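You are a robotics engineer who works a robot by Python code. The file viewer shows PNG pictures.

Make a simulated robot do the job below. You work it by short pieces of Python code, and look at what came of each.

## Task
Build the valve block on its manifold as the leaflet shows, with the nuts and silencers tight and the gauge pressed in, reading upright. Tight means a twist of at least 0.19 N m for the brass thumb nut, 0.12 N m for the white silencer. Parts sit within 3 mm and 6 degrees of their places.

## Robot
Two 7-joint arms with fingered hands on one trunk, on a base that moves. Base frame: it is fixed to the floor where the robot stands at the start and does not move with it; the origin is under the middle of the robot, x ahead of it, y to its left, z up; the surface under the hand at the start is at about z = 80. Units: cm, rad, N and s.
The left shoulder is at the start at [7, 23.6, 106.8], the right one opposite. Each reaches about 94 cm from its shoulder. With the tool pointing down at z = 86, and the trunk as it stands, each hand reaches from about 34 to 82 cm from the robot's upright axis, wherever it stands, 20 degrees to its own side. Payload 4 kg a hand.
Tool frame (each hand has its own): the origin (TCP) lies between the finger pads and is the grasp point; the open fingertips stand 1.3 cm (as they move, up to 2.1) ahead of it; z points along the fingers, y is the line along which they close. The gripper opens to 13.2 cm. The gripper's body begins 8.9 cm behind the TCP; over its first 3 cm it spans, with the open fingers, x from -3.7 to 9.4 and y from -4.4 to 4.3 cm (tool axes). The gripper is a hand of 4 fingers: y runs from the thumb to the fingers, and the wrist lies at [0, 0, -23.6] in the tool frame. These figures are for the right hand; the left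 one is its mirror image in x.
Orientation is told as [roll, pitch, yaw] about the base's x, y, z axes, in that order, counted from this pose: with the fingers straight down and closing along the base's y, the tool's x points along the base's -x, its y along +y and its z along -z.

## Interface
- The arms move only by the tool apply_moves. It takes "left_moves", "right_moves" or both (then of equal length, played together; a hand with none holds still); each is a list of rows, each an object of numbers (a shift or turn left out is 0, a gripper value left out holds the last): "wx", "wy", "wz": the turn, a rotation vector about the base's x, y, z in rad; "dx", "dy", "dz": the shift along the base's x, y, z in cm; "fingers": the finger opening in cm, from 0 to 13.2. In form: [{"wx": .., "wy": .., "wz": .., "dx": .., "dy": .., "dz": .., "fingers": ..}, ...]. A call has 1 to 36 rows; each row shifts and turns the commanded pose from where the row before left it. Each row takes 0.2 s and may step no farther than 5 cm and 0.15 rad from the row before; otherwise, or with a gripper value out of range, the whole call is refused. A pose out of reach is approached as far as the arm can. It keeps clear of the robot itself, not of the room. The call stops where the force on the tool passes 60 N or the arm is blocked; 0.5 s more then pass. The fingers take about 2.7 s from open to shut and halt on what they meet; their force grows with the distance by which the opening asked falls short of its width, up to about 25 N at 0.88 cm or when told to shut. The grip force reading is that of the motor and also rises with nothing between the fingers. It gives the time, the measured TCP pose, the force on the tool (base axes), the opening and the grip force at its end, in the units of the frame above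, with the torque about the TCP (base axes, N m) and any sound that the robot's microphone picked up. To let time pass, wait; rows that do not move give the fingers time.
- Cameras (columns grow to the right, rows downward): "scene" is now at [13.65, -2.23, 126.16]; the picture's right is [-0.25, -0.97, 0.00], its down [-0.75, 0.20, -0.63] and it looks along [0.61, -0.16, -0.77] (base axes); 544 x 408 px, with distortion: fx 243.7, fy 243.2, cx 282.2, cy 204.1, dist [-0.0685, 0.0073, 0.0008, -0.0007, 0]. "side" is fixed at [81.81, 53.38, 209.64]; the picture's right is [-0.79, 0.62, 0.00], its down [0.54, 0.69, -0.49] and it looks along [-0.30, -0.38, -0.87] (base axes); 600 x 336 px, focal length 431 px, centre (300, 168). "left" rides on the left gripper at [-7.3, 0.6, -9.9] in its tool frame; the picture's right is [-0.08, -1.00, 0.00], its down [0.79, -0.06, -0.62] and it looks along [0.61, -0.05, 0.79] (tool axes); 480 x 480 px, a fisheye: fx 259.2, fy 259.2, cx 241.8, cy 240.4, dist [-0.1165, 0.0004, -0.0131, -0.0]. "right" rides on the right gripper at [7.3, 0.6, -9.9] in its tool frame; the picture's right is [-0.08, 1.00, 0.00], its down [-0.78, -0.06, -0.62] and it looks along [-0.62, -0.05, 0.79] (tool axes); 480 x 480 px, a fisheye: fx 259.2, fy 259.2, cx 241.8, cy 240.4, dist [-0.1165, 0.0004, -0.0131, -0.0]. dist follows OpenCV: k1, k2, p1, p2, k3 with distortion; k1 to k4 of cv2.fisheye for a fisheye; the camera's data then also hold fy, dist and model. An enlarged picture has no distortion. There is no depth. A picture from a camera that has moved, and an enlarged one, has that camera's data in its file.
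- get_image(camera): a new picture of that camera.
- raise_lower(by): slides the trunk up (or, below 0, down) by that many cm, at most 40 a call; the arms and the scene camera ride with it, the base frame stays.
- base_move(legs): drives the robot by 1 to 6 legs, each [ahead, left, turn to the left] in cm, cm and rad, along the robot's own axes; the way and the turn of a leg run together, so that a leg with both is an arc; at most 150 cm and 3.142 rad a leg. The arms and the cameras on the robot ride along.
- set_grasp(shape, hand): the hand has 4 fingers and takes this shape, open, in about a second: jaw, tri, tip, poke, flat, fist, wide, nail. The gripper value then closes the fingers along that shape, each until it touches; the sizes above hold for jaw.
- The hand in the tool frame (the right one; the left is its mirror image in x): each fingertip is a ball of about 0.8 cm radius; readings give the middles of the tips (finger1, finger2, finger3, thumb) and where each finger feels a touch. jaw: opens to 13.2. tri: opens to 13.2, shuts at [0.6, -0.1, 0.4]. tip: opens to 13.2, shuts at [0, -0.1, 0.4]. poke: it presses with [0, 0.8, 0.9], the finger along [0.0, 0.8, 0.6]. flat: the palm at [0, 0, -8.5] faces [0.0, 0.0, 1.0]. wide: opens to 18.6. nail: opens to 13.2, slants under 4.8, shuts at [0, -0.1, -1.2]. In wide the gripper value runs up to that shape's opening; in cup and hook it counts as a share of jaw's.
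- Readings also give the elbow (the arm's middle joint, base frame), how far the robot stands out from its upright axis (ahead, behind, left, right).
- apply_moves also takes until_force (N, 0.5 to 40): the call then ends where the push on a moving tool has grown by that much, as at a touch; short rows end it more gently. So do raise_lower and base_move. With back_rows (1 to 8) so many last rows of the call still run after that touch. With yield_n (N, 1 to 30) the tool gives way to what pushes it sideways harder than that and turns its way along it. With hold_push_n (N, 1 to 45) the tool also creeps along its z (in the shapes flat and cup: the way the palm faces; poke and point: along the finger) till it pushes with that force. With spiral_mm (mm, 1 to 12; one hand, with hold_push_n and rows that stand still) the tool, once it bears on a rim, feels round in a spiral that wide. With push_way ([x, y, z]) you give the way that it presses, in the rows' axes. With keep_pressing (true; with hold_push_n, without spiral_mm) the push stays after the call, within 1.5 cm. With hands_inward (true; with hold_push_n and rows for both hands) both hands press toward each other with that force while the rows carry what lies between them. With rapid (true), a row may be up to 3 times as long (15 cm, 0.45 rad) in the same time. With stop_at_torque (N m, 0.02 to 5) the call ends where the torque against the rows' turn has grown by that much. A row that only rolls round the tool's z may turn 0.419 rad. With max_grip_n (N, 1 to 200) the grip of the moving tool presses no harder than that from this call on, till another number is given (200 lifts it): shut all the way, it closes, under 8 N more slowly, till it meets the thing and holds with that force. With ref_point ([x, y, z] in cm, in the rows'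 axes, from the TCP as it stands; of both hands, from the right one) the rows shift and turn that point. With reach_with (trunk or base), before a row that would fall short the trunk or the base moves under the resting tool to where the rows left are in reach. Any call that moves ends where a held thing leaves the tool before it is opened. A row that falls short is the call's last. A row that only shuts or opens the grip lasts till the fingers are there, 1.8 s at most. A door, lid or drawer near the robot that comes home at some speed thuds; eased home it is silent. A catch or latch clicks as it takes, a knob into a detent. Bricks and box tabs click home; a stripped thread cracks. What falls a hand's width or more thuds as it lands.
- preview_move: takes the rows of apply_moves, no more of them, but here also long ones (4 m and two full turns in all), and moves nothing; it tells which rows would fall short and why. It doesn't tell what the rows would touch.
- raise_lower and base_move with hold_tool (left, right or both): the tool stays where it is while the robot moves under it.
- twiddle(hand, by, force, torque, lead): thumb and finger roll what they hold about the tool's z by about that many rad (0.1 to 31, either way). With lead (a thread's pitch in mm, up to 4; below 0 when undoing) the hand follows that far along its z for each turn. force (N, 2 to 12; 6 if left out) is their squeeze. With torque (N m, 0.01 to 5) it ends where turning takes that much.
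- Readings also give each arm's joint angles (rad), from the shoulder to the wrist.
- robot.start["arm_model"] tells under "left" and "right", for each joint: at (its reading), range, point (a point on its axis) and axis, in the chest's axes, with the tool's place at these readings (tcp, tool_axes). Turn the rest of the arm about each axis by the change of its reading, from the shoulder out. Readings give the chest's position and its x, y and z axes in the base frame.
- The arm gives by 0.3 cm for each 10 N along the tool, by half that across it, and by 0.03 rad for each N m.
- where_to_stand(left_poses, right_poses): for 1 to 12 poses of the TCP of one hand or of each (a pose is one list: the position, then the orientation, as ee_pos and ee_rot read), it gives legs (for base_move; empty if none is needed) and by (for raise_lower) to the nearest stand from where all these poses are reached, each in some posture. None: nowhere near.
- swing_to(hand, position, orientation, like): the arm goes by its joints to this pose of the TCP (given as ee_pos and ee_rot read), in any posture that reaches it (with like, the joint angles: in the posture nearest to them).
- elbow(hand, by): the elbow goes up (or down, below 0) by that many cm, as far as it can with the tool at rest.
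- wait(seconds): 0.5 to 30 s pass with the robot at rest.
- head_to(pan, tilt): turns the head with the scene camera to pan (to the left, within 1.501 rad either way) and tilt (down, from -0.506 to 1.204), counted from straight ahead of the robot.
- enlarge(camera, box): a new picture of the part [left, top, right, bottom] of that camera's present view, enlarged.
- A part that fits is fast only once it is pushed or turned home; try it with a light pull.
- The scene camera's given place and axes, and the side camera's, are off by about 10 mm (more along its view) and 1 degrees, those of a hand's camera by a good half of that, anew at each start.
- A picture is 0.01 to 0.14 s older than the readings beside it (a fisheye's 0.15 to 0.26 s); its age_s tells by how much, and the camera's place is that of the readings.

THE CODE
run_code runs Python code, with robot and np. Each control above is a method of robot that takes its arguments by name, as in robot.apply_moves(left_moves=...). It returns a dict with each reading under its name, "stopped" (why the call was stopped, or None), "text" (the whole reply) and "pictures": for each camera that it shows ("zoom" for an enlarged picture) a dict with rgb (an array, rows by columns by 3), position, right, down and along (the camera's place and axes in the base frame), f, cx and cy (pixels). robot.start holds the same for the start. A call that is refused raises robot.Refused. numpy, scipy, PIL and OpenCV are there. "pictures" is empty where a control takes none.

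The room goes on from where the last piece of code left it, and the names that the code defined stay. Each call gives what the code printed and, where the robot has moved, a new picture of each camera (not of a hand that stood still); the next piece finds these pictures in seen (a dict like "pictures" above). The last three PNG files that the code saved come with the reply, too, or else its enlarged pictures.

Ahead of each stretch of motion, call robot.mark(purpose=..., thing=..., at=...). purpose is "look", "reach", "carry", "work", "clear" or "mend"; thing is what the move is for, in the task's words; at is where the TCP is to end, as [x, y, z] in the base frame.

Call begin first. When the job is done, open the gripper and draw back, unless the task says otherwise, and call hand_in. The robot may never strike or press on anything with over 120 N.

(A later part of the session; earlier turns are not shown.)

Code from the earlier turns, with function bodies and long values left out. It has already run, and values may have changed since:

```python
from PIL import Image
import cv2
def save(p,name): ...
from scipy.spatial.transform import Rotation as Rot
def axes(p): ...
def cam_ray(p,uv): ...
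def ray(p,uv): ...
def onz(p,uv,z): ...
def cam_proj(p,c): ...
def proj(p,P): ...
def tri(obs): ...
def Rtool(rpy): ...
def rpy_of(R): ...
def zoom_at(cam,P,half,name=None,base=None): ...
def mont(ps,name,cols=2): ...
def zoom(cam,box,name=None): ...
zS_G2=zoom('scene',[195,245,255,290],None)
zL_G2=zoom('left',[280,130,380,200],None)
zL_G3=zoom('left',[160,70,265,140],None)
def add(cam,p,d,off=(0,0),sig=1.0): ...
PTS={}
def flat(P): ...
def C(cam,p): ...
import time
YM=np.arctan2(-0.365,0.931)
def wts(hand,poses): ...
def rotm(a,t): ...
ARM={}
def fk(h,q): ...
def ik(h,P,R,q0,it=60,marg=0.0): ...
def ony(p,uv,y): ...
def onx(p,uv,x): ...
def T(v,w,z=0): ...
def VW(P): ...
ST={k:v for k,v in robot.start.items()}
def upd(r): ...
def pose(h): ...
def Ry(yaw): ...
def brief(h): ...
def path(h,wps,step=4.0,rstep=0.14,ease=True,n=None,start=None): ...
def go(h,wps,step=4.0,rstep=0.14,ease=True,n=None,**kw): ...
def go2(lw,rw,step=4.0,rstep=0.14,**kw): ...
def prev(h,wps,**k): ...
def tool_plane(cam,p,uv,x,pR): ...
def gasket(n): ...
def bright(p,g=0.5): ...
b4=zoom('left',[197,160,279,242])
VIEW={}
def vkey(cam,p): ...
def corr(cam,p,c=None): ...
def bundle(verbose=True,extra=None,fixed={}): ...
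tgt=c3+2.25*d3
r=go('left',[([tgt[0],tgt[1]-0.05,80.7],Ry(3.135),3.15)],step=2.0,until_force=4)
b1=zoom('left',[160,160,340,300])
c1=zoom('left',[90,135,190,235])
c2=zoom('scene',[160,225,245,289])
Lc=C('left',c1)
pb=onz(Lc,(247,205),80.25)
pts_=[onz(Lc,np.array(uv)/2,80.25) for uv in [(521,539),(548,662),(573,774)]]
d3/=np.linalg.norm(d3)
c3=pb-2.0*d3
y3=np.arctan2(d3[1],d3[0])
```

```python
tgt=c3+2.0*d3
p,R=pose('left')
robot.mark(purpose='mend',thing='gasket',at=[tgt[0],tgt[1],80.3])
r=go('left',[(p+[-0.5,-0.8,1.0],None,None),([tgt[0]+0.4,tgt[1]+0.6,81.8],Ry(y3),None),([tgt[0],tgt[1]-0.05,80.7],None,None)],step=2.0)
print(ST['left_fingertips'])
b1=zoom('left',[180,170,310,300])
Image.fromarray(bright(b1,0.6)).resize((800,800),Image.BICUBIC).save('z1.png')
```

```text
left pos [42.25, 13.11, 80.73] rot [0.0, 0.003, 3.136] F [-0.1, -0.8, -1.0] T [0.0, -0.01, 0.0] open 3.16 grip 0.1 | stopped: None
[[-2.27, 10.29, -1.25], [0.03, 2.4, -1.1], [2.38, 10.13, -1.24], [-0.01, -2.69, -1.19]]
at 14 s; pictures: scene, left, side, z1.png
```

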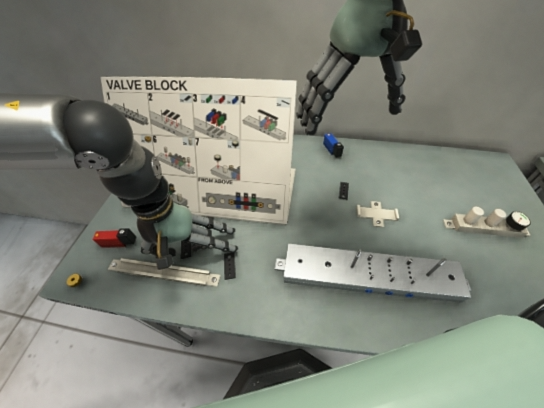

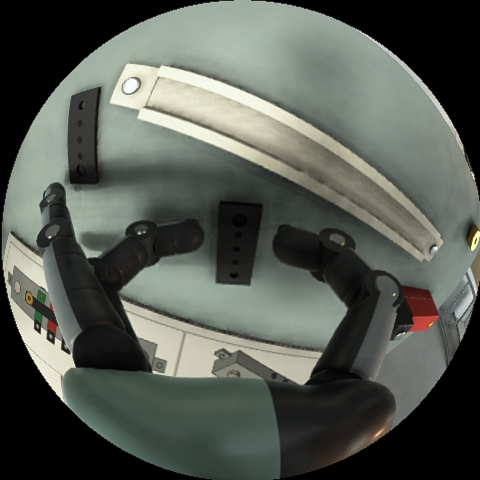

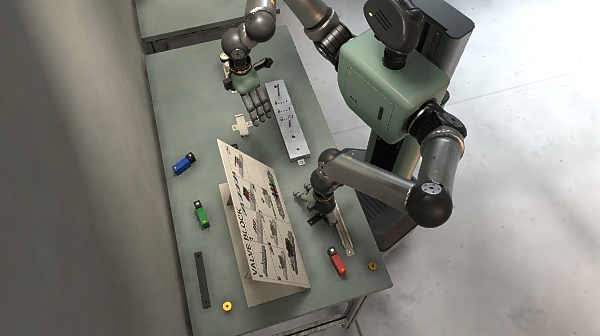

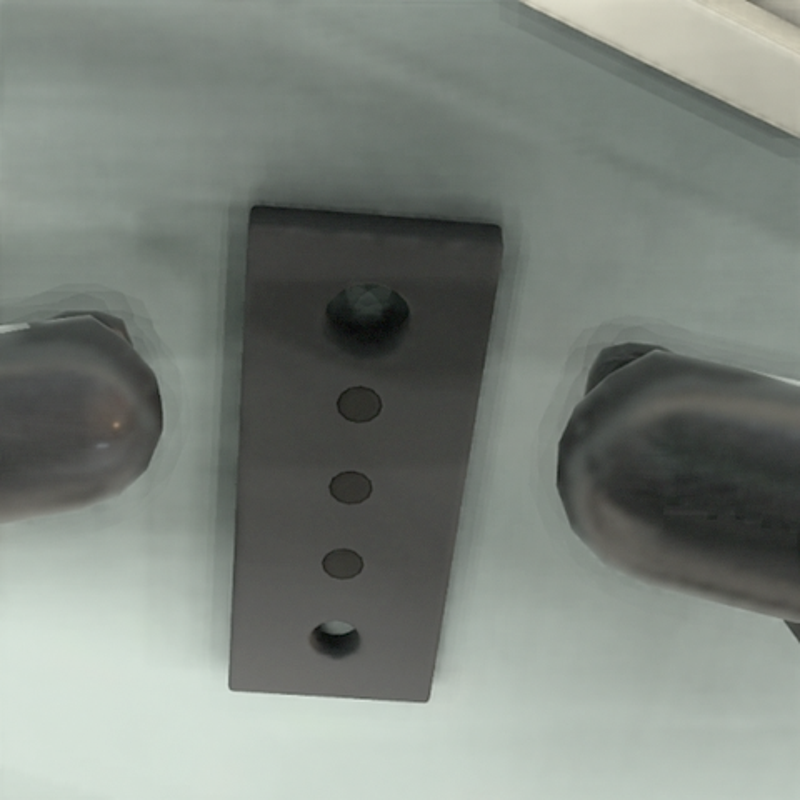

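```python
robot.mark(purpose='reach',thing='gasket',at=[tgt[0],tgt[1],80.0])
r=upd(robot.apply_moves(left_moves=[dict(dx=-0.1,dz=-0.2),dict(dx=-0.08,dz=-0.1),{},{},{},{}],hold_push_n=3)); brief('left'); print(ST['left_fingertips']); print(r['text'][-400:])
```

```text
left pos [42.02, 13.15, 79.89] rot [0.0, 0.003, 3.136] F [-0.3, 0.2, -0.2] T [0.01, 0.02, 0.01] open 3.16 grip 0.0 | stopped: None
[[-2.27, 10.29, -1.25], [0.03, 2.4, -1.1], [2.38, 10.13, -1.24], [-0.01, -2.69, -1.19]]
 1.857, -1.463, 0.937, 1.052]
right_elbow: [20.64, -39.29, 134.62]
left joints allow a turn about the tool's z of: [4.712, -1.396]
trunk travel left (down, up): [-54.7, 39.3]
robot x, y, heading: [-0.29, -0.32, 0.005]
stands out: [49.5, 28.8, 46.5, 47.1]
chest position: [0.17, 0.0, 106.66]
chest axes: [[1.0, 0.0, -0.0031], [0.0, 1.0, 0.0001], [0.0031, -0.0001, 1.0]]
head pan, tilt: [-0.258, 0.881]
at 16 s; pictures: scene, left, side
```

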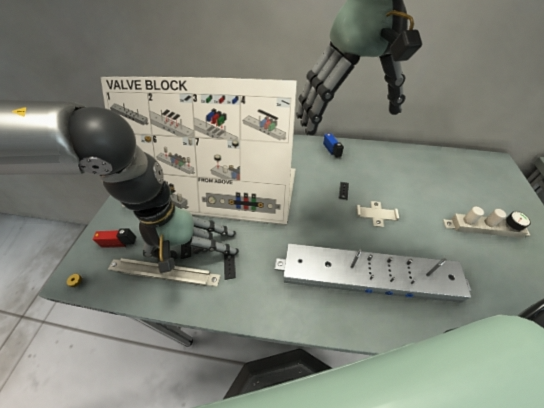

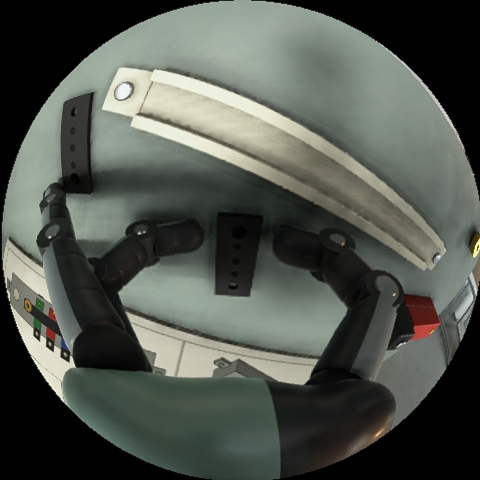

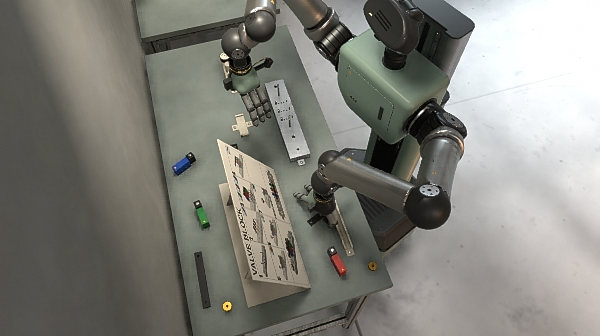

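```python
r=upd(robot.apply_moves(left_moves=[{},{},{},{},{},{}],hold_push_n=3)); brief('left'); print(ST['left_fingertips']); print([l for l in r['text'].split('\n') if 'push' in l or 'mean' in l])
if ST['left_wrist_force'][2]>1.5:
    r=upd(robot.apply_moves(left_moves=[dict(fingers=0),{},{}],hold_push_n=3,max_grip_n=5)); brief('left'); print(ST['left_fingertips'])
b1=zoom('left',[180,180,310,310])
Image.fromarray(bright(b1,0.6)).resize((800,800),Image.BICUBIC).save('z1.png')
```

```text
left pos [41.97, 13.14, 79.78] rot [0.004, 0.003, 3.136] F [-0.1, -0.1, 2.3] T [-0.11, 0.04, -0.01] open 3.21 grip 0.1 | stopped: None
[[-2.29, 10.38, -1.3], [0.01, 2.38, -1.14], [2.38, 10.13, -1.24], [0.09, -2.68, -1.29]]
['left_mean force: [0.32, -0.05, 2.01]', 'right_mean force: [0.14, -0.12, 0.3]']
left pos [41.96, 13.13, 79.81] rot [0.004, 0.003, 3.136] F [0.9, -0.6, 2.4] T [-0.07, 0.04, -0.01] open 1.66 grip 5.1 | stopped: None
[[-2.29, 10.38, -1.3], [0.04, 1.41, -1.07], [2.38, 10.13, -1.24], [-0.01, -1.96, -1.15]]
at 18 s; pictures: scene, left, side, z1.png
```

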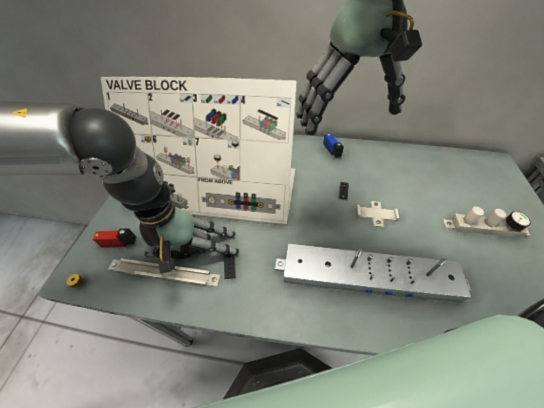

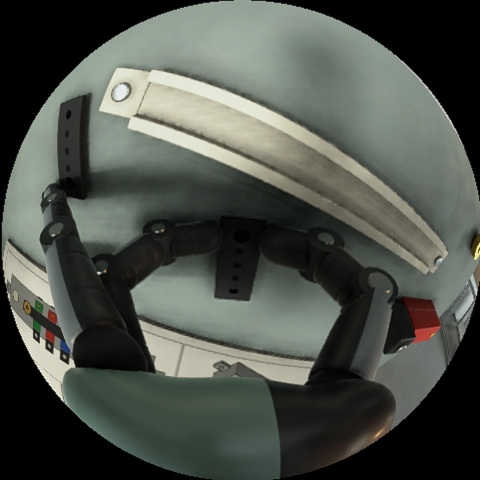

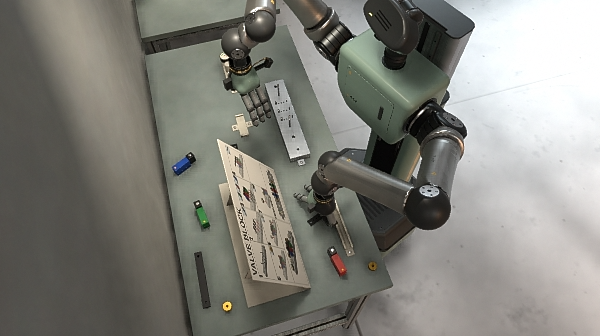

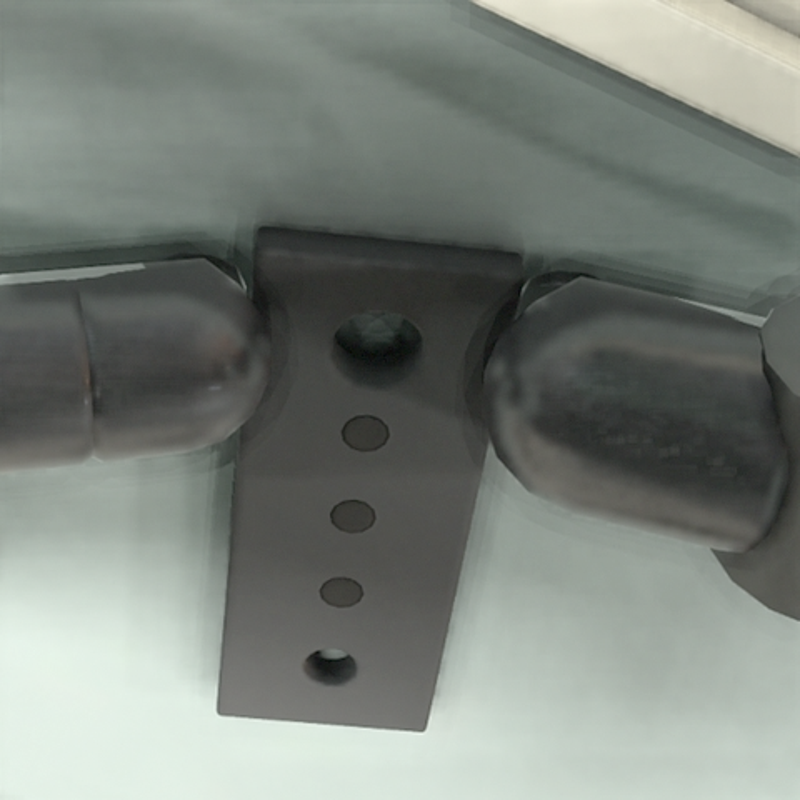

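```python
robot.mark(purpose='carry',thing='gasket',at=[42,13.1,85])
r=upd(robot.apply_moves(left_moves=[dict(dz=0.5)]+[dict(dz=0.8)]*6)); brief('left'); print(ST['left_fingertips'])
b2=zoom('left',[180,180,310,310])
Image.fromarray(bright(b2,0.6)).resize((800,800),Image.BICUBIC).save('z1.png')
```

```text
left pos [42.01, 12.99, 85.01] rot [0.0, 0.005, 3.135] F [-0.3, 0.3, -0.2] T [0.0, -0.02, -0.01] open 1.48 grip 5.0 | stopped: None
[[-2.27, 8.55, 0.06], [-0.03, 1.41, -1.04], [2.25, 9.17, -0.3], [0.0, -1.84, -1.26]]
at 20 s; pictures: scene, left, side, z1.png
```

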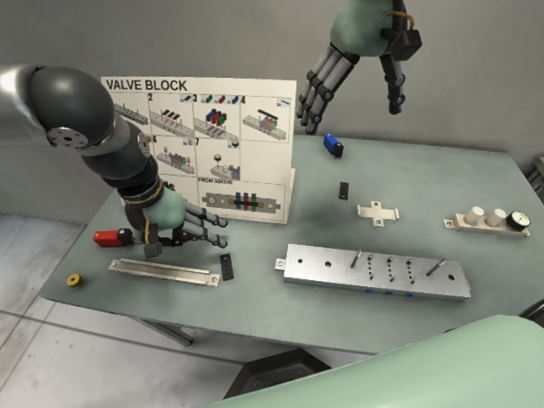

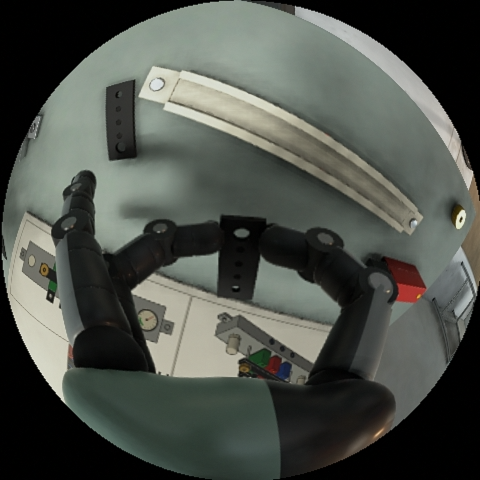

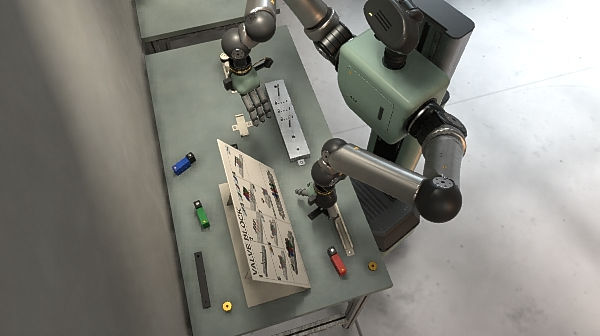

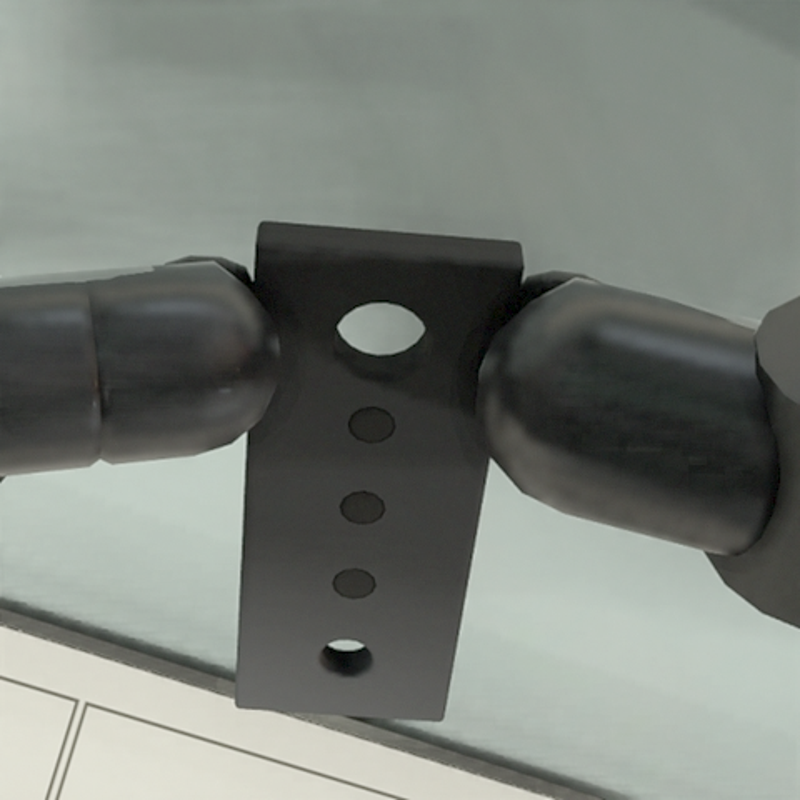

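```python
c2=zoom('scene',[195,243,255,288],'z1.png')
c1=zoom('left',[90,60,180,165])
Image.fromarray(bright(c1,0.6)).save('z2.png')
LP=[(30.3,-23,84,YM),(27,-25.7,85.5,YM+1.57),(25.6,-29.3,85.5,YM+1.57),(29.6,-19,88,YM+1.57),(24.3,-32.4,88,YM+1.57),(48.6,28.5,82,1.3),(40.7,36.2,80.3,1.0),(25.6,-29.3,95,YM+1.57)]
RP=[(27,-25.7,83,YM),(25.6,-29.3,83,YM+3.14),(28.4,-22.2,85.5,YM+1.57),(24.3,-32.4,88,YM+1.57),(22.6,-36.8,86,YM+1.57),(22.6,-36.8,96,YM+1.57),(33.2,-9.6,87,YM+1.57),(50.8,-26.7,80,-0.4),(33.3,-50.2,84,1.2),(29.5,-60.3,84,1.2),(27,-25.7,96,YM+1.57)]
def reach_ok(h,base,head,cz,P,marg=0.12):
    Rb=Rot.from_euler('z',head).as_matrix()
    p=Rb.T@(np.array(P[:3])-np.array([base[0]+0.3,base[1],cz])); 
    q,ok=ik(h,p,Rb.T@Ry(0.8 if h=='right' else 1.5),ARM[h]['at'],it=40,marg=marg)
    return ok
t=time.time()
for head in (0,-0.37):
  for cz in (118,128):
    for b in [(-8,-10),(-8,-16),(-13,-10),(-13,-16),(-8,-5),(-3,-5)]:
        print(head,cz,b,''.join('#' if reach_ok('left',b,head,cz,P) else '.' for P in LP),''.join('#' if reach_ok('right',b,head,cz,P) else '.' for P in RP))
print(time.time()-t)
print(robot.where_to_stand(left_poses=[[*P[:3],0,0,P[3]] for P in LP],right_poses=[[*P[:3],0,0,P[3]] for P in RP])['text'])
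```

```text
0 118 (-8, -10) ##.#.##. #.#...###..
0 118 (-8, -16) ####.### #.#...###.#
0 118 (-13, -10) ##.#.##. ####..#####
0 118 (-13, -16) ######## ####..#####
0 118 (-8, -5) ...#.##. ..#...###..
0 118 (-3, -5) ...#.##. ......##.#.
0 128 (-8, -10) ##.#.##. ###...####.
0 128 (-8, -16) ####.### ####..#####
0 128 (-13, -10) ##.#.##. #####.#####
0 128 (-13, -16) ####.### #####.#####
0 128 (-8, -5) ...#.##. ###.#.####.
0 128 (-3, -5) ...#.##. #.#...####.
-0.37 118 (-8, -10) #####..# ###########
-0.37 118 (-8, -16) #####..# ######..###
-0.37 118 (-13, -10) ######.# ######..###
-0.37 118 (-13, -16) ######.# ######..###
-0.37 118 (-8, -5) ######## ###########
-0.37 118 (-3, -5) #####..# ###...#####
-0.37 128 (-8, -10) ######## #######.###
-0.37 128 (-8, -16) ######## ######..###
-0.37 128 (-13, -10) ######## ######..###
-0.37 128 (-13, -16) ######## ######..###
-0.37 128 (-8, -5) ######## ###########
-0.37 128 (-3, -5) ######## #####.#####
4.752573251724243
legs: [[0.0, -7.5, 0.0], [0.0, 0.0, -0.524]]
by: 0.0
at 20 s; pictures: scene, side, z1.png, z2.png
```

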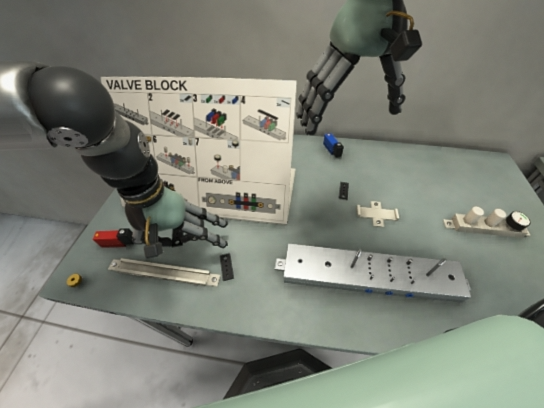

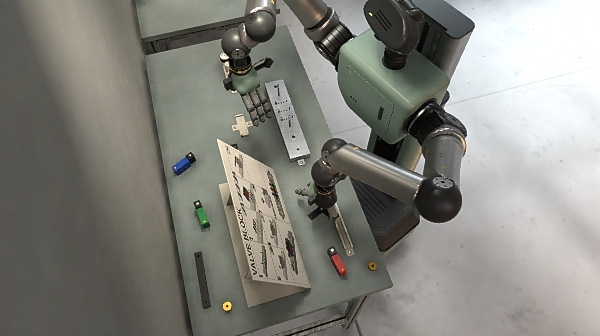

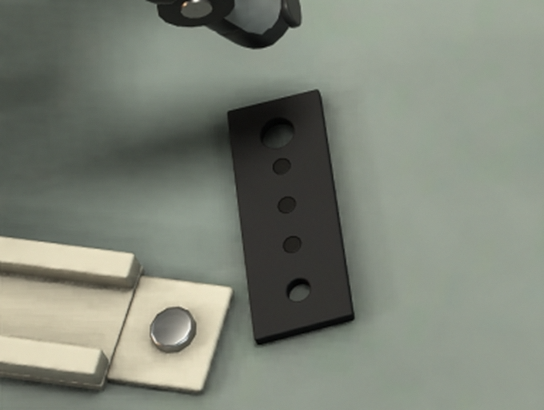

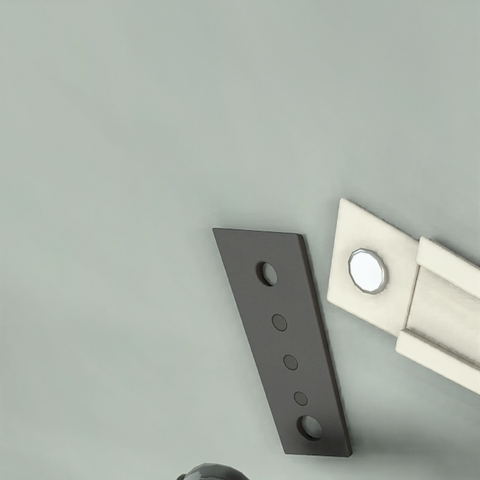

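```python
Sc=C('scene',c2); Lc=C('left',c1)
gb=onz(Sc,(277,133),80.25); gs=onz(Sc,(298,290),80.25); print(gb,gs,onz(Sc,(173,328),80.35),PTS['trR'])
gb2=onz(Lc,(308.5,427),80.25); gs2=onz(Lc,(266.5,273.5),80.25); print(gb2,gs2,onz(Lc,(367,271),80.35))
c2g=(gb+gs)/2; d2=(gb-gs)/np.linalg.norm(gb-gs); y2=np.arctan2(d2[1],d2[0]); print(c2g,y2)
for yaw in (y2,y2+np.pi):
  for off in (-2,-1,-0.5,0,0.5,1,2):
    t=c2g+off*d2
    print(round(yaw,2),off,[VW(t+Ry(yaw)@np.array([sx,10.1,0]))[:2] for sx in (-2.3,2.3)],'pinch',[VW(t+Ry(yaw)@np.array([0,sy,0]))[:2] for sy in (2.4,4.4)])
# tray section
Lb=C('left',zL_G3)
for uv in [(218,346),(204,392)]: print(VW(onz(Lb,uv,80.7)))
print(VW(tri([(C('scene',zS_G2),(137,236)),(C('left',zL_G2),(58,266))])[0]), VW(tri([(C('scene',zS_G2),(98,357)),(C('left',zL_G2),(31,308))])[0]))
def in_tool(cam,p,uv,z,pR):
    o,d=ray(C(cam,p),uv); o=(o-pR[0])@pR[1]; d=d@pR[1]; return o+d*(z-o[2])/d[2]
pR=pose('left')
for z in (-0.45,-0.35):
    A=[in_tool('left',b2,np.array(uv)*0.6,z,pR) for uv in [(381,342),(371.5,425),(362.5,507.5),(354,583),(346,658),(258,240),(522,259),(444,720),(236,707)]]
    print(np.array(A),np.linalg.norm(A[0]-A[4]),np.linalg.norm(A[5]-A[6]),np.linalg.norm(A[7]-A[8]))
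```

```text
[39.016  4.944 80.25 ] [35.017  4.842 80.25 ] [34.764  7.618 80.35 ] [34.738  7.638 80.349]
[38.96   4.706 80.25 ] [34.922  4.636 80.25 ] [34.65   7.454 80.35 ]
[37.016  4.893 80.25 ] 0.02551154899498757
0.03 -2 [array([29.028, 27.489]), array([24.789, 25.701])] pinch [array([29.901, 19.501]), array([29.124, 21.343])]
0.03 -1 [array([29.949, 27.878]), array([25.711, 26.09 ])] pinch [array([30.822, 19.889]), array([30.045, 21.732])]
0.03 -0.5 [array([30.41 , 28.072]), array([26.171, 26.284])] pinch [array([31.283, 20.084]), array([30.506, 21.926])]
0.03 0 [array([30.87 , 28.266]), array([26.632, 26.479])] pinch [array([31.744, 20.278]), array([30.966, 22.121])]
0.03 0.5 [array([31.331, 28.461]), array([27.093, 26.673])] pinch [array([32.204, 20.472]), array([31.427, 22.315])]
0.03 1 [array([31.792, 28.655]), array([27.553, 26.867])] pinch [array([32.665, 20.666]), array([31.888, 22.509])]
0.03 2 [array([32.713, 29.044]), array([28.475, 27.256])] pinch [array([33.586, 21.055]), array([32.809, 22.898])]
3.17 -2 [array([32.64 ,  7.089]), array([36.878,  8.877])] pinch [array([31.766, 15.078]), array([32.544, 13.235])]
3.17 -1 [array([33.561,  7.478]), array([37.799,  9.266])] pinch [array([32.688, 15.467]), array([33.465, 13.624])]
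3.17 -0.5 [array([34.022,  7.672]), array([38.26,  9.46])] pinch [array([33.148, 15.661]), array([33.926, 13.818])]
3.17 0 [array([34.482,  7.867]), array([38.721,  9.654])] pinch [array([33.609, 15.855]), array([34.386, 14.012])]
3.17 0.5 [array([34.943,  8.061]), array([39.181,  9.849])] pinch [array([34.07 , 16.049]), array([34.847, 14.207])]
3.17 1 [array([35.404,  8.255]), array([39.642, 10.043])] pinch [array([34.531, 16.244]), array([35.308, 14.401])]
3.17 2 [array([36.325,  8.644]), array([40.564, 10.432])] pinch [array([35.452, 16.632]), array([36.229, 14.79 ])]
[30.9   41.066 80.7  ]
[28.695 40.995 80.7  ]
[30.897 21.063 80.763] [28.204 21.055 80.59 ]
[[-0.096 -0.194 -0.45 ]
 [ 0.819 -0.188 -0.45 ]
 [ 1.812 -0.185 -0.45 ]
 [ 2.804 -0.18  -0.45 ]
 [ 3.879 -0.179 -0.45 ]
 [-1.028  0.875 -0.45 ]
 [-1.025 -1.259 -0.45 ]
 [ 4.754 -1.267 -0.45 ]
 [ 4.727  0.903 -0.45 ]] 3.9747075822737203 2.13416781483924 2.1703880480113726
[[-0.021 -0.2   -0.35 ]
 [ 0.902 -0.194 -0.35 ]
 [ 1.905 -0.192 -0.35 ]
 [ 2.907 -0.187 -0.35 ]
 [ 3.993 -0.186 -0.35 ]
 [-0.963  0.879 -0.35 ]
 [-0.96  -1.276 -0.35 ]
 [ 4.876 -1.284 -0.35 ]
 [ 4.849  0.907 -0.35 ]] 4.014006915841831 2.1552690835765267 2.1918474389490687
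at 20 s; pictures: none, as the robot has not moved
```

```python
def path(h,wps,step=4.0,rstep=0.14,ease=True,n=None,start=None):
    p,R=pose(h) if start is None else start
    Ps=[p]; rv=[]; fs=[]; f=None
    for P,Rn,fn in wps:
        Ps.append(np.array(P,float))
        if Rn is None: w=np.zeros(3)
        elif np.shape(Rn)==(3,): w=np.array(Rn,float)
        else: w=Rot.from_matrix(Rn@R.T).as_rotvec()
        R=Rot.from_rotvec(w).as_matrix()@R; rv.append(w)
        if fn is not None: f=fn
        fs.append(f)
    L=np.array([max(np.linalg.norm(Ps[i+1]-Ps[i])/step,np.linalg.norm(rv[i])/rstep,1e-6) for i in range(len(rv))])
    cum=np.concatenate([[0],np.cumsum(L)]); tot=cum[-1]
    N=n or int(np.ceil(tot+(2 if ease and tot>2 else 0)))
    wt=np.ones(N)
    if ease and N>=4 and N-2>=tot-1e-6: wt[0]=wt[-1]=0.35; wt[1]=wt[-2]=0.7
    s=np.concatenate([[0],np.cumsum(wt)]); s*=tot/s[-1]
    def at(x):
        i=min(np.searchsorted(cum,x,side='right')-1,len(L)-1); a=(x-cum[i])/L[i]
        Q=np.eye(3)
        for k in range(i): Q=Rot.from_rotvec(rv[k]).as_matrix()@Q
        return Ps[i]+a*(Ps[i+1]-Ps[i]),Rot.from_rotvec(a*rv[i]).as_matrix()@Q,fs[i]
    rows=[]; prev_=at(0); lastf=None
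    for x in s[1:]:
        cur=at(x); d=cur[0]-prev_[0]; w=Rot.from_matrix(cur[1]@prev_[1].T).as_rotvec()
        row=dict(dx=d[0],dy=d[1],dz=d[2],wx=w[0],wy=w[1],wz=w[2])
        if cur[2] is not None and cur[2]!=lastf: row['fingers']=lastf=cur[2]
        rows.append({k:float(v) for k,v in row.items()}); prev_=cur
    return rows
c2g=c2g+np.array([0,0.02,0])
tgt=c2g+0.8*d2
robot.mark(purpose='reach',thing='gasket',at=[tgt[0],tgt[1],80.3])
r=upd(robot.set_grasp(shape='nail',hand='right'))
lw=[([42,17,91],np.array([0,0,-0.9]),None),([42,28,93],np.array([0,0,0.9-ST['left_ee_rot'][2]]),None)]
rw=[([41,-13,100],None,3.2),([tgt[0],tgt[1],86.5],Ry(y2),None)]
n=max(len(path('left',lw)),len(path('right',rw)))
print(robot.preview_move(left_moves=path('left',lw,n=n),right_moves=path('right',rw,n=n))['text'])
r=go2(lw,rw)
print(ST['left_fingertips'],ST['right_fingertips'],ST['right_joint angles'],ST['left_joint angles'])
d1=zoom('right',[195,150,295,250]); Image.fromarray(bright(d1,0.6)).resize((960,960),Image.BICUBIC).save('z1.png')
d2_=zoom('right',[40,90,200,250],'z2.png')
d3_=zoom('right',[270,100,440,270],'z3.png')
```

```text
every row is in reach
left fingertips at the last pose, as now bent (base frame): [[44.3, 36.6, 92.8], [42.0, 29.4, 93.9], [39.7, 37.2, 93.2], [42.0, 26.1, 94.1]]
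right fingertips at the last pose, as now bent (base frame): [[35.2, 15.0, 87.5], [37.6, 12.4, 85.9], [39.8, 15.1, 87.5], [38.0, -2.6, 86.0]]
left pos [41.87, 28.06, 92.78] rot [0.001, 0.005, -0.002] F [0.1, -0.3, 0.3] T [0.0, -0.03, -0.01] open 1.48 grip 4.6 | stopped: None
right pos [37.7, 5.01, 86.54] rot [-0.003, -0.004, 0.024] F [0.8, -0.2, 0.0] T [0.01, 0.06, -0.03] open 3.27 grip 0.1 | stopped: None
[[-2.27, 8.55, 0.06], [-0.03, 1.41, -1.04], [2.25, 9.17, -0.3], [0.0, -1.84, -1.26]] [[2.26, 10.22, -1.21], [0.0, 2.37, -1.18], [-2.3, 10.2, -1.19], [-0.02, -2.58, -1.33]] [2.264, 0.058, -1.881, 2.007, -1.03, 0.51, 1.96] [2.644, 0.85, -2.328, 2.189, -1.316, 0.599, -1.991]
at 27 s; pictures: scene, right, left, side, z1.png, z2.png, z3.png
```

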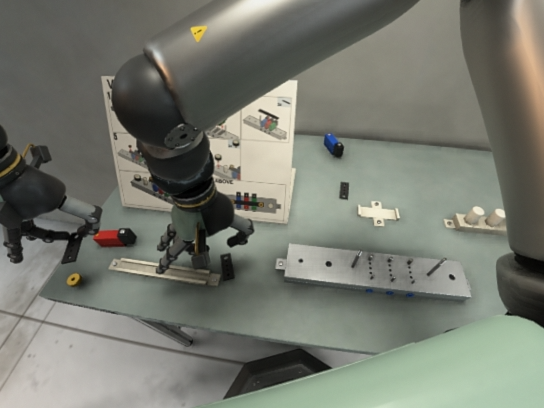

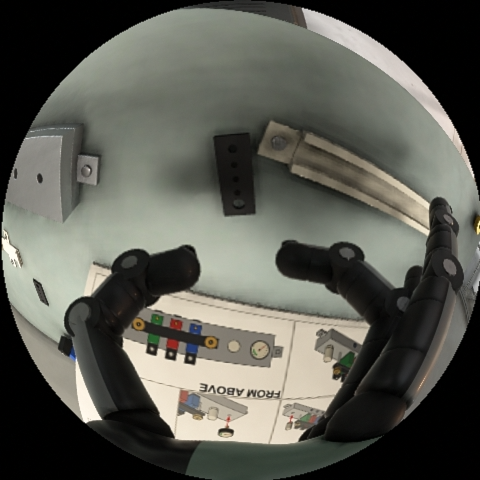

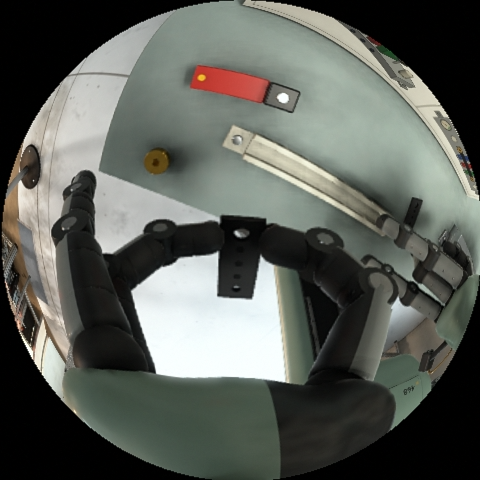

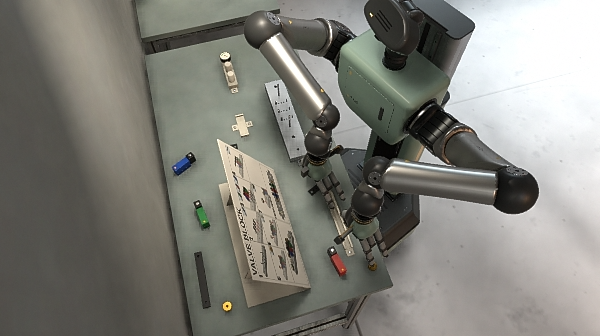

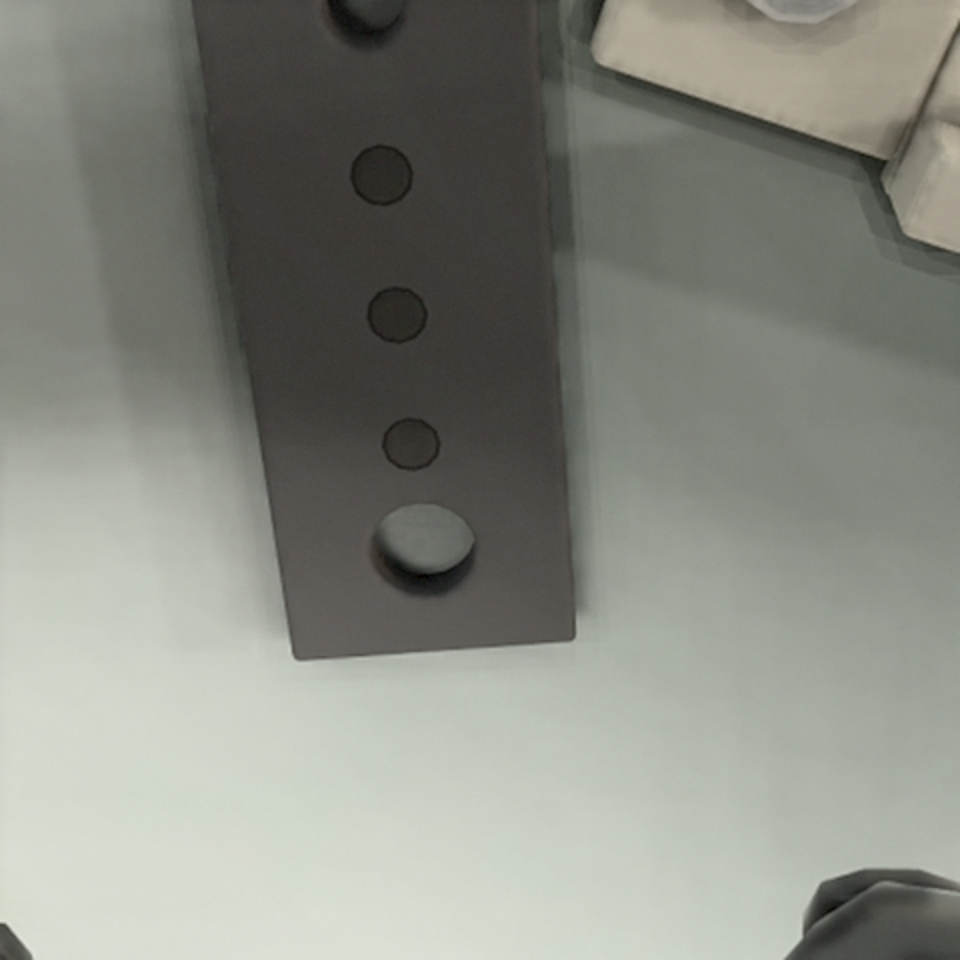

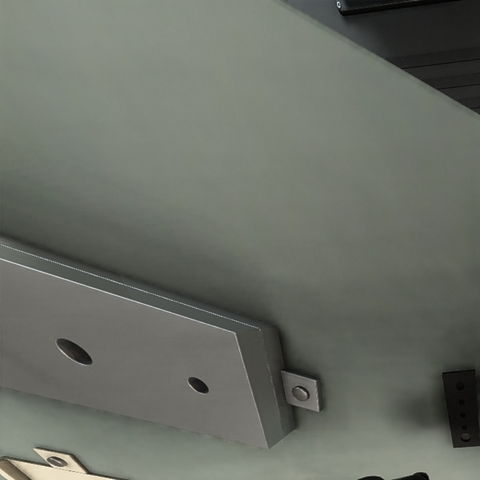

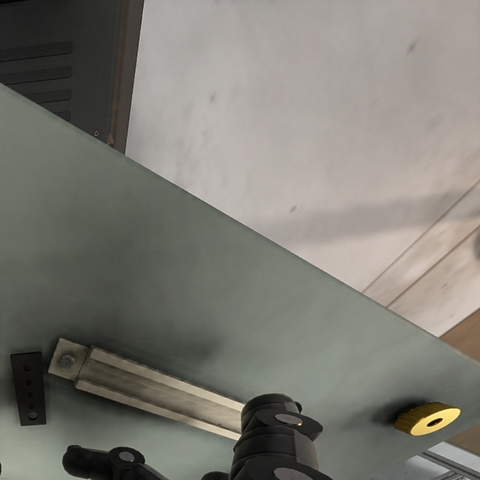

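```python
add('right',d2_,dict(hL=(74,351.5),hG=(198,385),mS=(301,394),cNL=(236,333),cFL=(269,448),crN=(58,461)))
add('right',d3_,dict(trR=(67.5,359),nutA=(434,422)))
add('right',d1,dict(H2b=(211.7,274.5),H2p3=(205.7,222),H2p2=(198.5,157.2),H2p1=(191,87.5)))
add('scene',c2,dict(H2b=(277,133),H2s=(298,290),H2p3=(281.5,166),H2p2=(286.5,205),H2p1=(292,244),trR=(173,328)))
add('left',c1,dict(H2b=(308.5,427),H2s=(266.5,273.5),H2p3=(300.5,398.5),H2p2=(290.5,362),H2p1=(279.5,322.5),trR=(367,271)))
s=bundle(extra=flat)
for k in VIEW: print(k[:4],VIEW[k])
for n in ['H2b','H2s','H2p2','p2m','G1b','G1s']: print(n,PTS[n])
pR=pose('right')
print([in_tool('right',d1,uv,(pR[0][2]-80.25),pR) for uv in [(211.7,274.5),(198.5,157.2),(191,87.5)]])
for t in ST['right_fingertips']: print(proj(C('right',seen['right']),pR[0]+pR[1]@t))
```

```text
rms 0.46277003643579256
scene [-0.335 -0.215 -0.734 -0.005 -0.024 -0.006]
side [-0.471 -0.506  1.328  0.006  0.004  0.009]
left [ 0.108  0.44  -0.667  0.008  0.004 -0.006]
right [ 0.503 -0.623  0.513  0.005 -0.008  0.001]
('left', np.float64(38.01), np.float64(18.6), np.float64(96.44)) [-0.049 -0.    -0.058  0.001 -0.001 -0.001]
('left', np.float64(51.87), np.float64(20.11), np.float64(126.5)) [ 0.033 -0.002  0.003  0.001 -0.     0.001]
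('left', np.float64(53.14), np.float64(18.91), np.float64(101.89)) [-0.028 -0.002 -0.001 -0.     0.    -0.001]
('right', np.float64(36.87), np.float64(-19.72), np.float64(116.85)) [-0.005  0.019 -0.025  0.    -0.001 -0.001]
('scene', np.float64(13.65), np.float64(-2.23), np.float64(126.16)) [-0.002  0.     0.007 -0.    -0.     0.   ]
('side', np.float64(81.81), np.float64(53.38), np.float64(209.64)) [-0. -0.  0.  0.  0.  0.]
('left', np.float64(34.49), np.float64(12.53), np.float64(94.8)) [ 0.046  0.01   0.044 -0.001  0.001  0.001]
('right', np.float64(30.52), np.float64(5.28), np.float64(96.26)) [ 0.012 -0.028  0.033  0.     0.     0.001]
('scene', np.float64(13.7), np.float64(-2.21), np.float64(126.11)) [ 0.001 -0.001 -0.009  0.    -0.    -0.   ]
H2b [38.975  4.957 80.525]
H2s [35.013  4.855 80.48 ]
H2p2 [37.116  4.904 80.512]
p2m [ 27.137 -25.58   83.091]
G1b [ 48.926 -25.601  80.421]
G1s [ 52.497 -27.359  80.423]
[array([-1.403, -0.083,  6.29 ]), array([ 0.489, -0.095,  6.29 ]), array([ 1.499, -0.097,  6.29 ])]
[440.669 212.381]
[292.561 261.975]
[415.926 278.554]
[175.207 271.156]
at 27 s; pictures: none, as the robot has not moved
```

```python
def flat(P):
    top=[n for n in ['hG','hL','hR','cFL','cNL','cNR','cFR']+['p%d%s'%(i,k) for i in (1,2,3) for k in 'fmn']]
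    m=np.mean([P[n][2] for n in top]); r=[(P[n][2]-m)/0.02 for n in top]
    g=['G1b','G1s','G2b','G2s','G3b','G3s','H2b','H2s','H2p1','H2p2','H2p3']; r+=[(P[n][2]-80.25)/0.04 for n in g]
    return r
s=bundle(extra=flat)
for k in VIEW: print(k[:4],VIEW[k])
for n in ['H2b','H2s','H2p2','p2m','G1b','G1s','hG','hR','sL','sR']: print(n,PTS[n])
print([in_tool('right',d1,uv,(pR[0][2]-80.25),pR) for uv in [(211.7,274.5),(198.5,157.2),(191,87.5)]])
e1=zoom('right',[140,200,340,330]); im=np.ascontiguousarray(bright(e1,0.6)); im=cv2.resize(im,(960,960),interpolation=cv2.INTER_CUBIC)
Cc=C('right',e1)
for t,rad in ((ST['right_fingertips'][1],0.8),(ST['right_fingertips'][3],0.97)):
    P=pR[0]+pR[1]@t; u=proj(Cc,P)*2; rr=rad*Cc['f']*2/np.linalg.norm(P-Cc['position'])
    cv2.circle(im,(int(u[0]),int(u[1])),int(rr),(0,255,0),1)
Image.fromarray(im).save('z1.png')
```

```text
rms 0.462754154887333
scene [-0.317 -0.086 -0.614 -0.005 -0.024 -0.005]
side [-0.428 -0.468  1.464  0.005  0.004  0.01 ]
left [ 0.106  0.334 -0.524  0.008  0.005 -0.006]
right [ 0.489 -0.739  0.651  0.006 -0.008  0.001]
('left', np.float64(38.01), np.float64(18.6), np.float64(96.44)) [-0.054 -0.    -0.058  0.001 -0.001 -0.001]
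('left', np.float64(51.87), np.float64(20.11), np.float64(126.5)) [ 0.032 -0.     0.002  0.001 -0.001  0.001]
('left', np.float64(53.14), np.float64(18.91), np.float64(101.89)) [-0.028 -0.002 -0.002 -0.     0.    -0.001]
('right', np.float64(36.87), np.float64(-19.72), np.float64(116.85)) [-0.006  0.021 -0.027  0.    -0.001 -0.001]
('scene', np.float64(13.65), np.float64(-2.23), np.float64(126.16)) [-0.003  0.     0.009 -0.    -0.001 -0.   ]
('side', np.float64(81.81), np.float64(53.38), np.float64(209.64)) [-0. -0.  0.  0.  0.  0.]
('left', np.float64(34.49), np.float64(12.53), np.float64(94.8)) [ 0.051  0.008  0.049 -0.001  0.002  0.   ]
('right', np.float64(30.52), np.float64(5.28), np.float64(96.26)) [ 0.013 -0.031  0.036  0.     0.     0.001]
('scene', np.float64(13.7), np.float64(-2.21), np.float64(126.11)) [ 0.002 -0.    -0.011 -0.     0.    -0.   ]
H2b [39.008  4.94  80.26 ]
H2s [35.023  4.841 80.247]
H2p2 [37.137  4.887 80.258]
p2m [ 27.127 -25.598  82.904]
G1b [ 48.916 -25.616  80.252]
G1s [ 52.483 -27.373  80.259]
hG [33.297 -9.595 82.906]
hR [ 22.721 -36.541  82.905]
sL [ 29.651 -18.855  89.403]
sR [ 24.393 -32.202  89.449]
[array([-1.286, -0.082,  6.29 ]), array([ 0.584, -0.094,  6.29 ]), array([ 1.581, -0.096,  6.29 ])]
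at 27 s; pictures: z1.png
```

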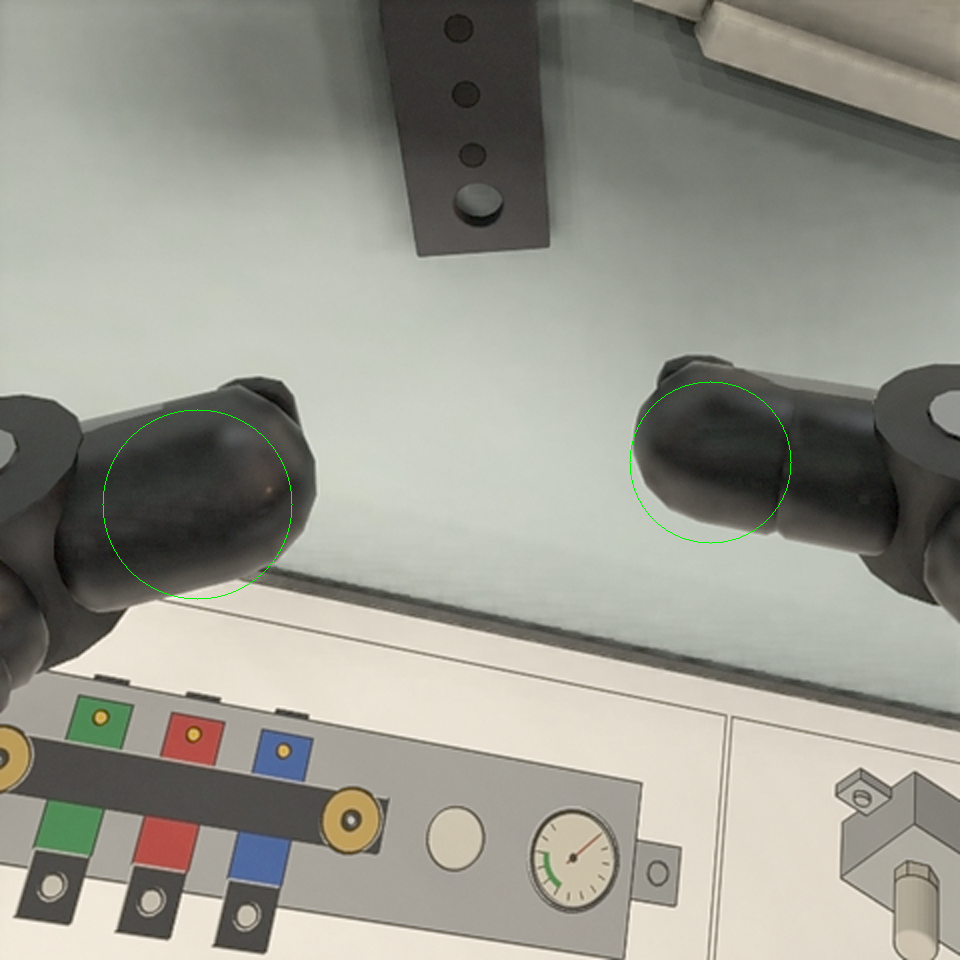

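```python
c2g,d2,y2=gasket('H2'); tgt=c2g+0.8*d2
r=go('right',[([tgt[0],tgt[1]+0.05,80.2],Ry(y2),None)],step=2.0)
r=upd(robot.apply_moves(right_moves=[{}]*7,hold_push_n=3)); brief('right'); print(ST['right_fingertips'],ST['right_mean force'])
b1=zoom('right',[170,175,310,315])
Image.fromarray(bright(b1,0.6)).resize((800,800),Image.BICUBIC).save('z1.png')
```

```text
right pos [37.9, 4.91, 80.16] rot [0.003, 0.003, 0.027] F [0.1, 1.1, 0.4] T [0.1, 0.0, -0.03] open 3.26 grip 0.1 | stopped: None
right pos [37.98, 5.0, 79.98] rot [0.009, 0.004, 0.026] F [1.0, -0.4, 1.8] T [0.18, -0.01, -0.12] open 3.17 grip 0.0 | stopped: None
[[2.26, 10.22, -1.21], [0.0, 2.37, -1.18], [-2.3, 10.09, -1.1], [-0.02, -2.58, -1.33]] [0.95, -0.28, 1.68]
at 31 s; pictures: scene, right, side, z1.png
```

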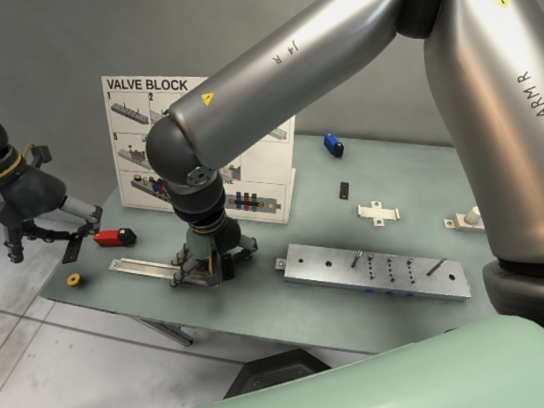

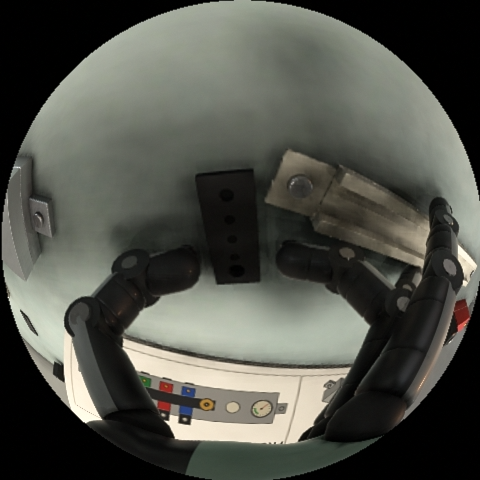

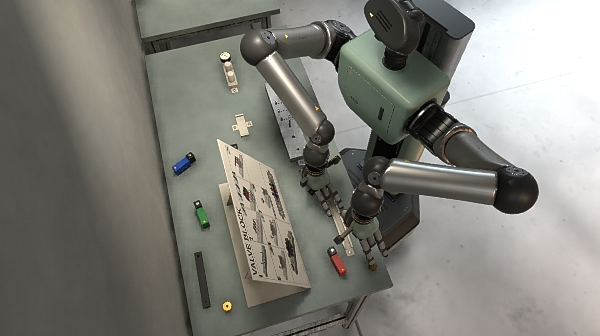

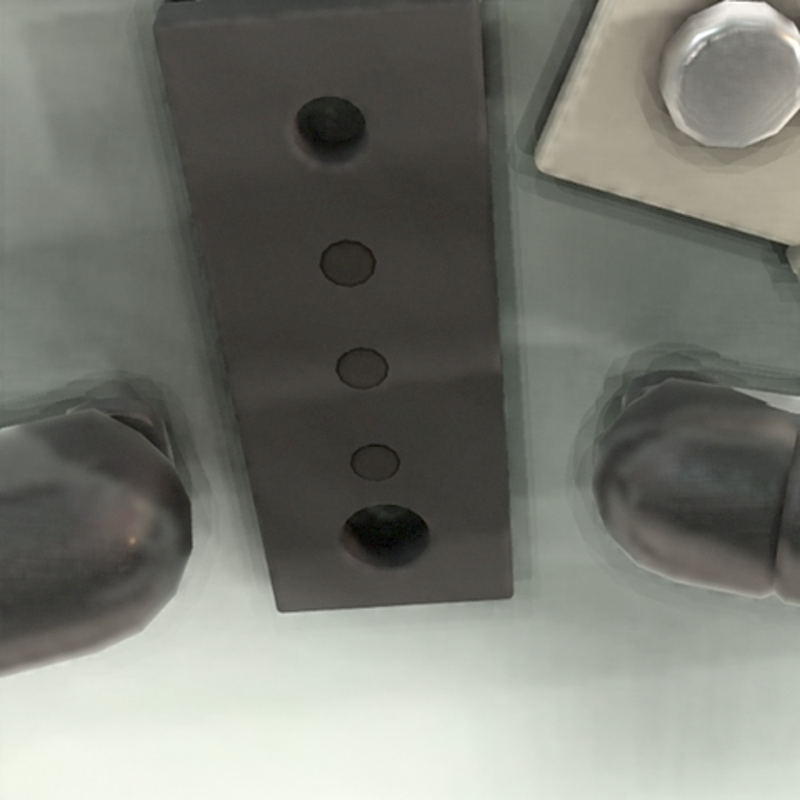

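```python
r=upd(robot.apply_moves(right_moves=[dict(dz=-0.1,wx=-0.004)]+[{}]*6,hold_push_n=6)); brief('right'); print(ST['right_fingertips'],ST['right_mean force'])
```

```text
right pos [37.92, 4.86, 79.77] rot [0.004, 0.007, 0.023] F [2.3, -1.3, 6.2] T [0.14, 0.02, -0.24] open 3.27 grip 0.0 | stopped: None
[[2.26, 10.22, -1.21], [0.0, 2.37, -1.18], [-2.28, 10.67, -1.59], [-0.05, -2.53, -1.29]] [1.37, -1.94, 4.85]
at 33 s; pictures: scene, right, side
```

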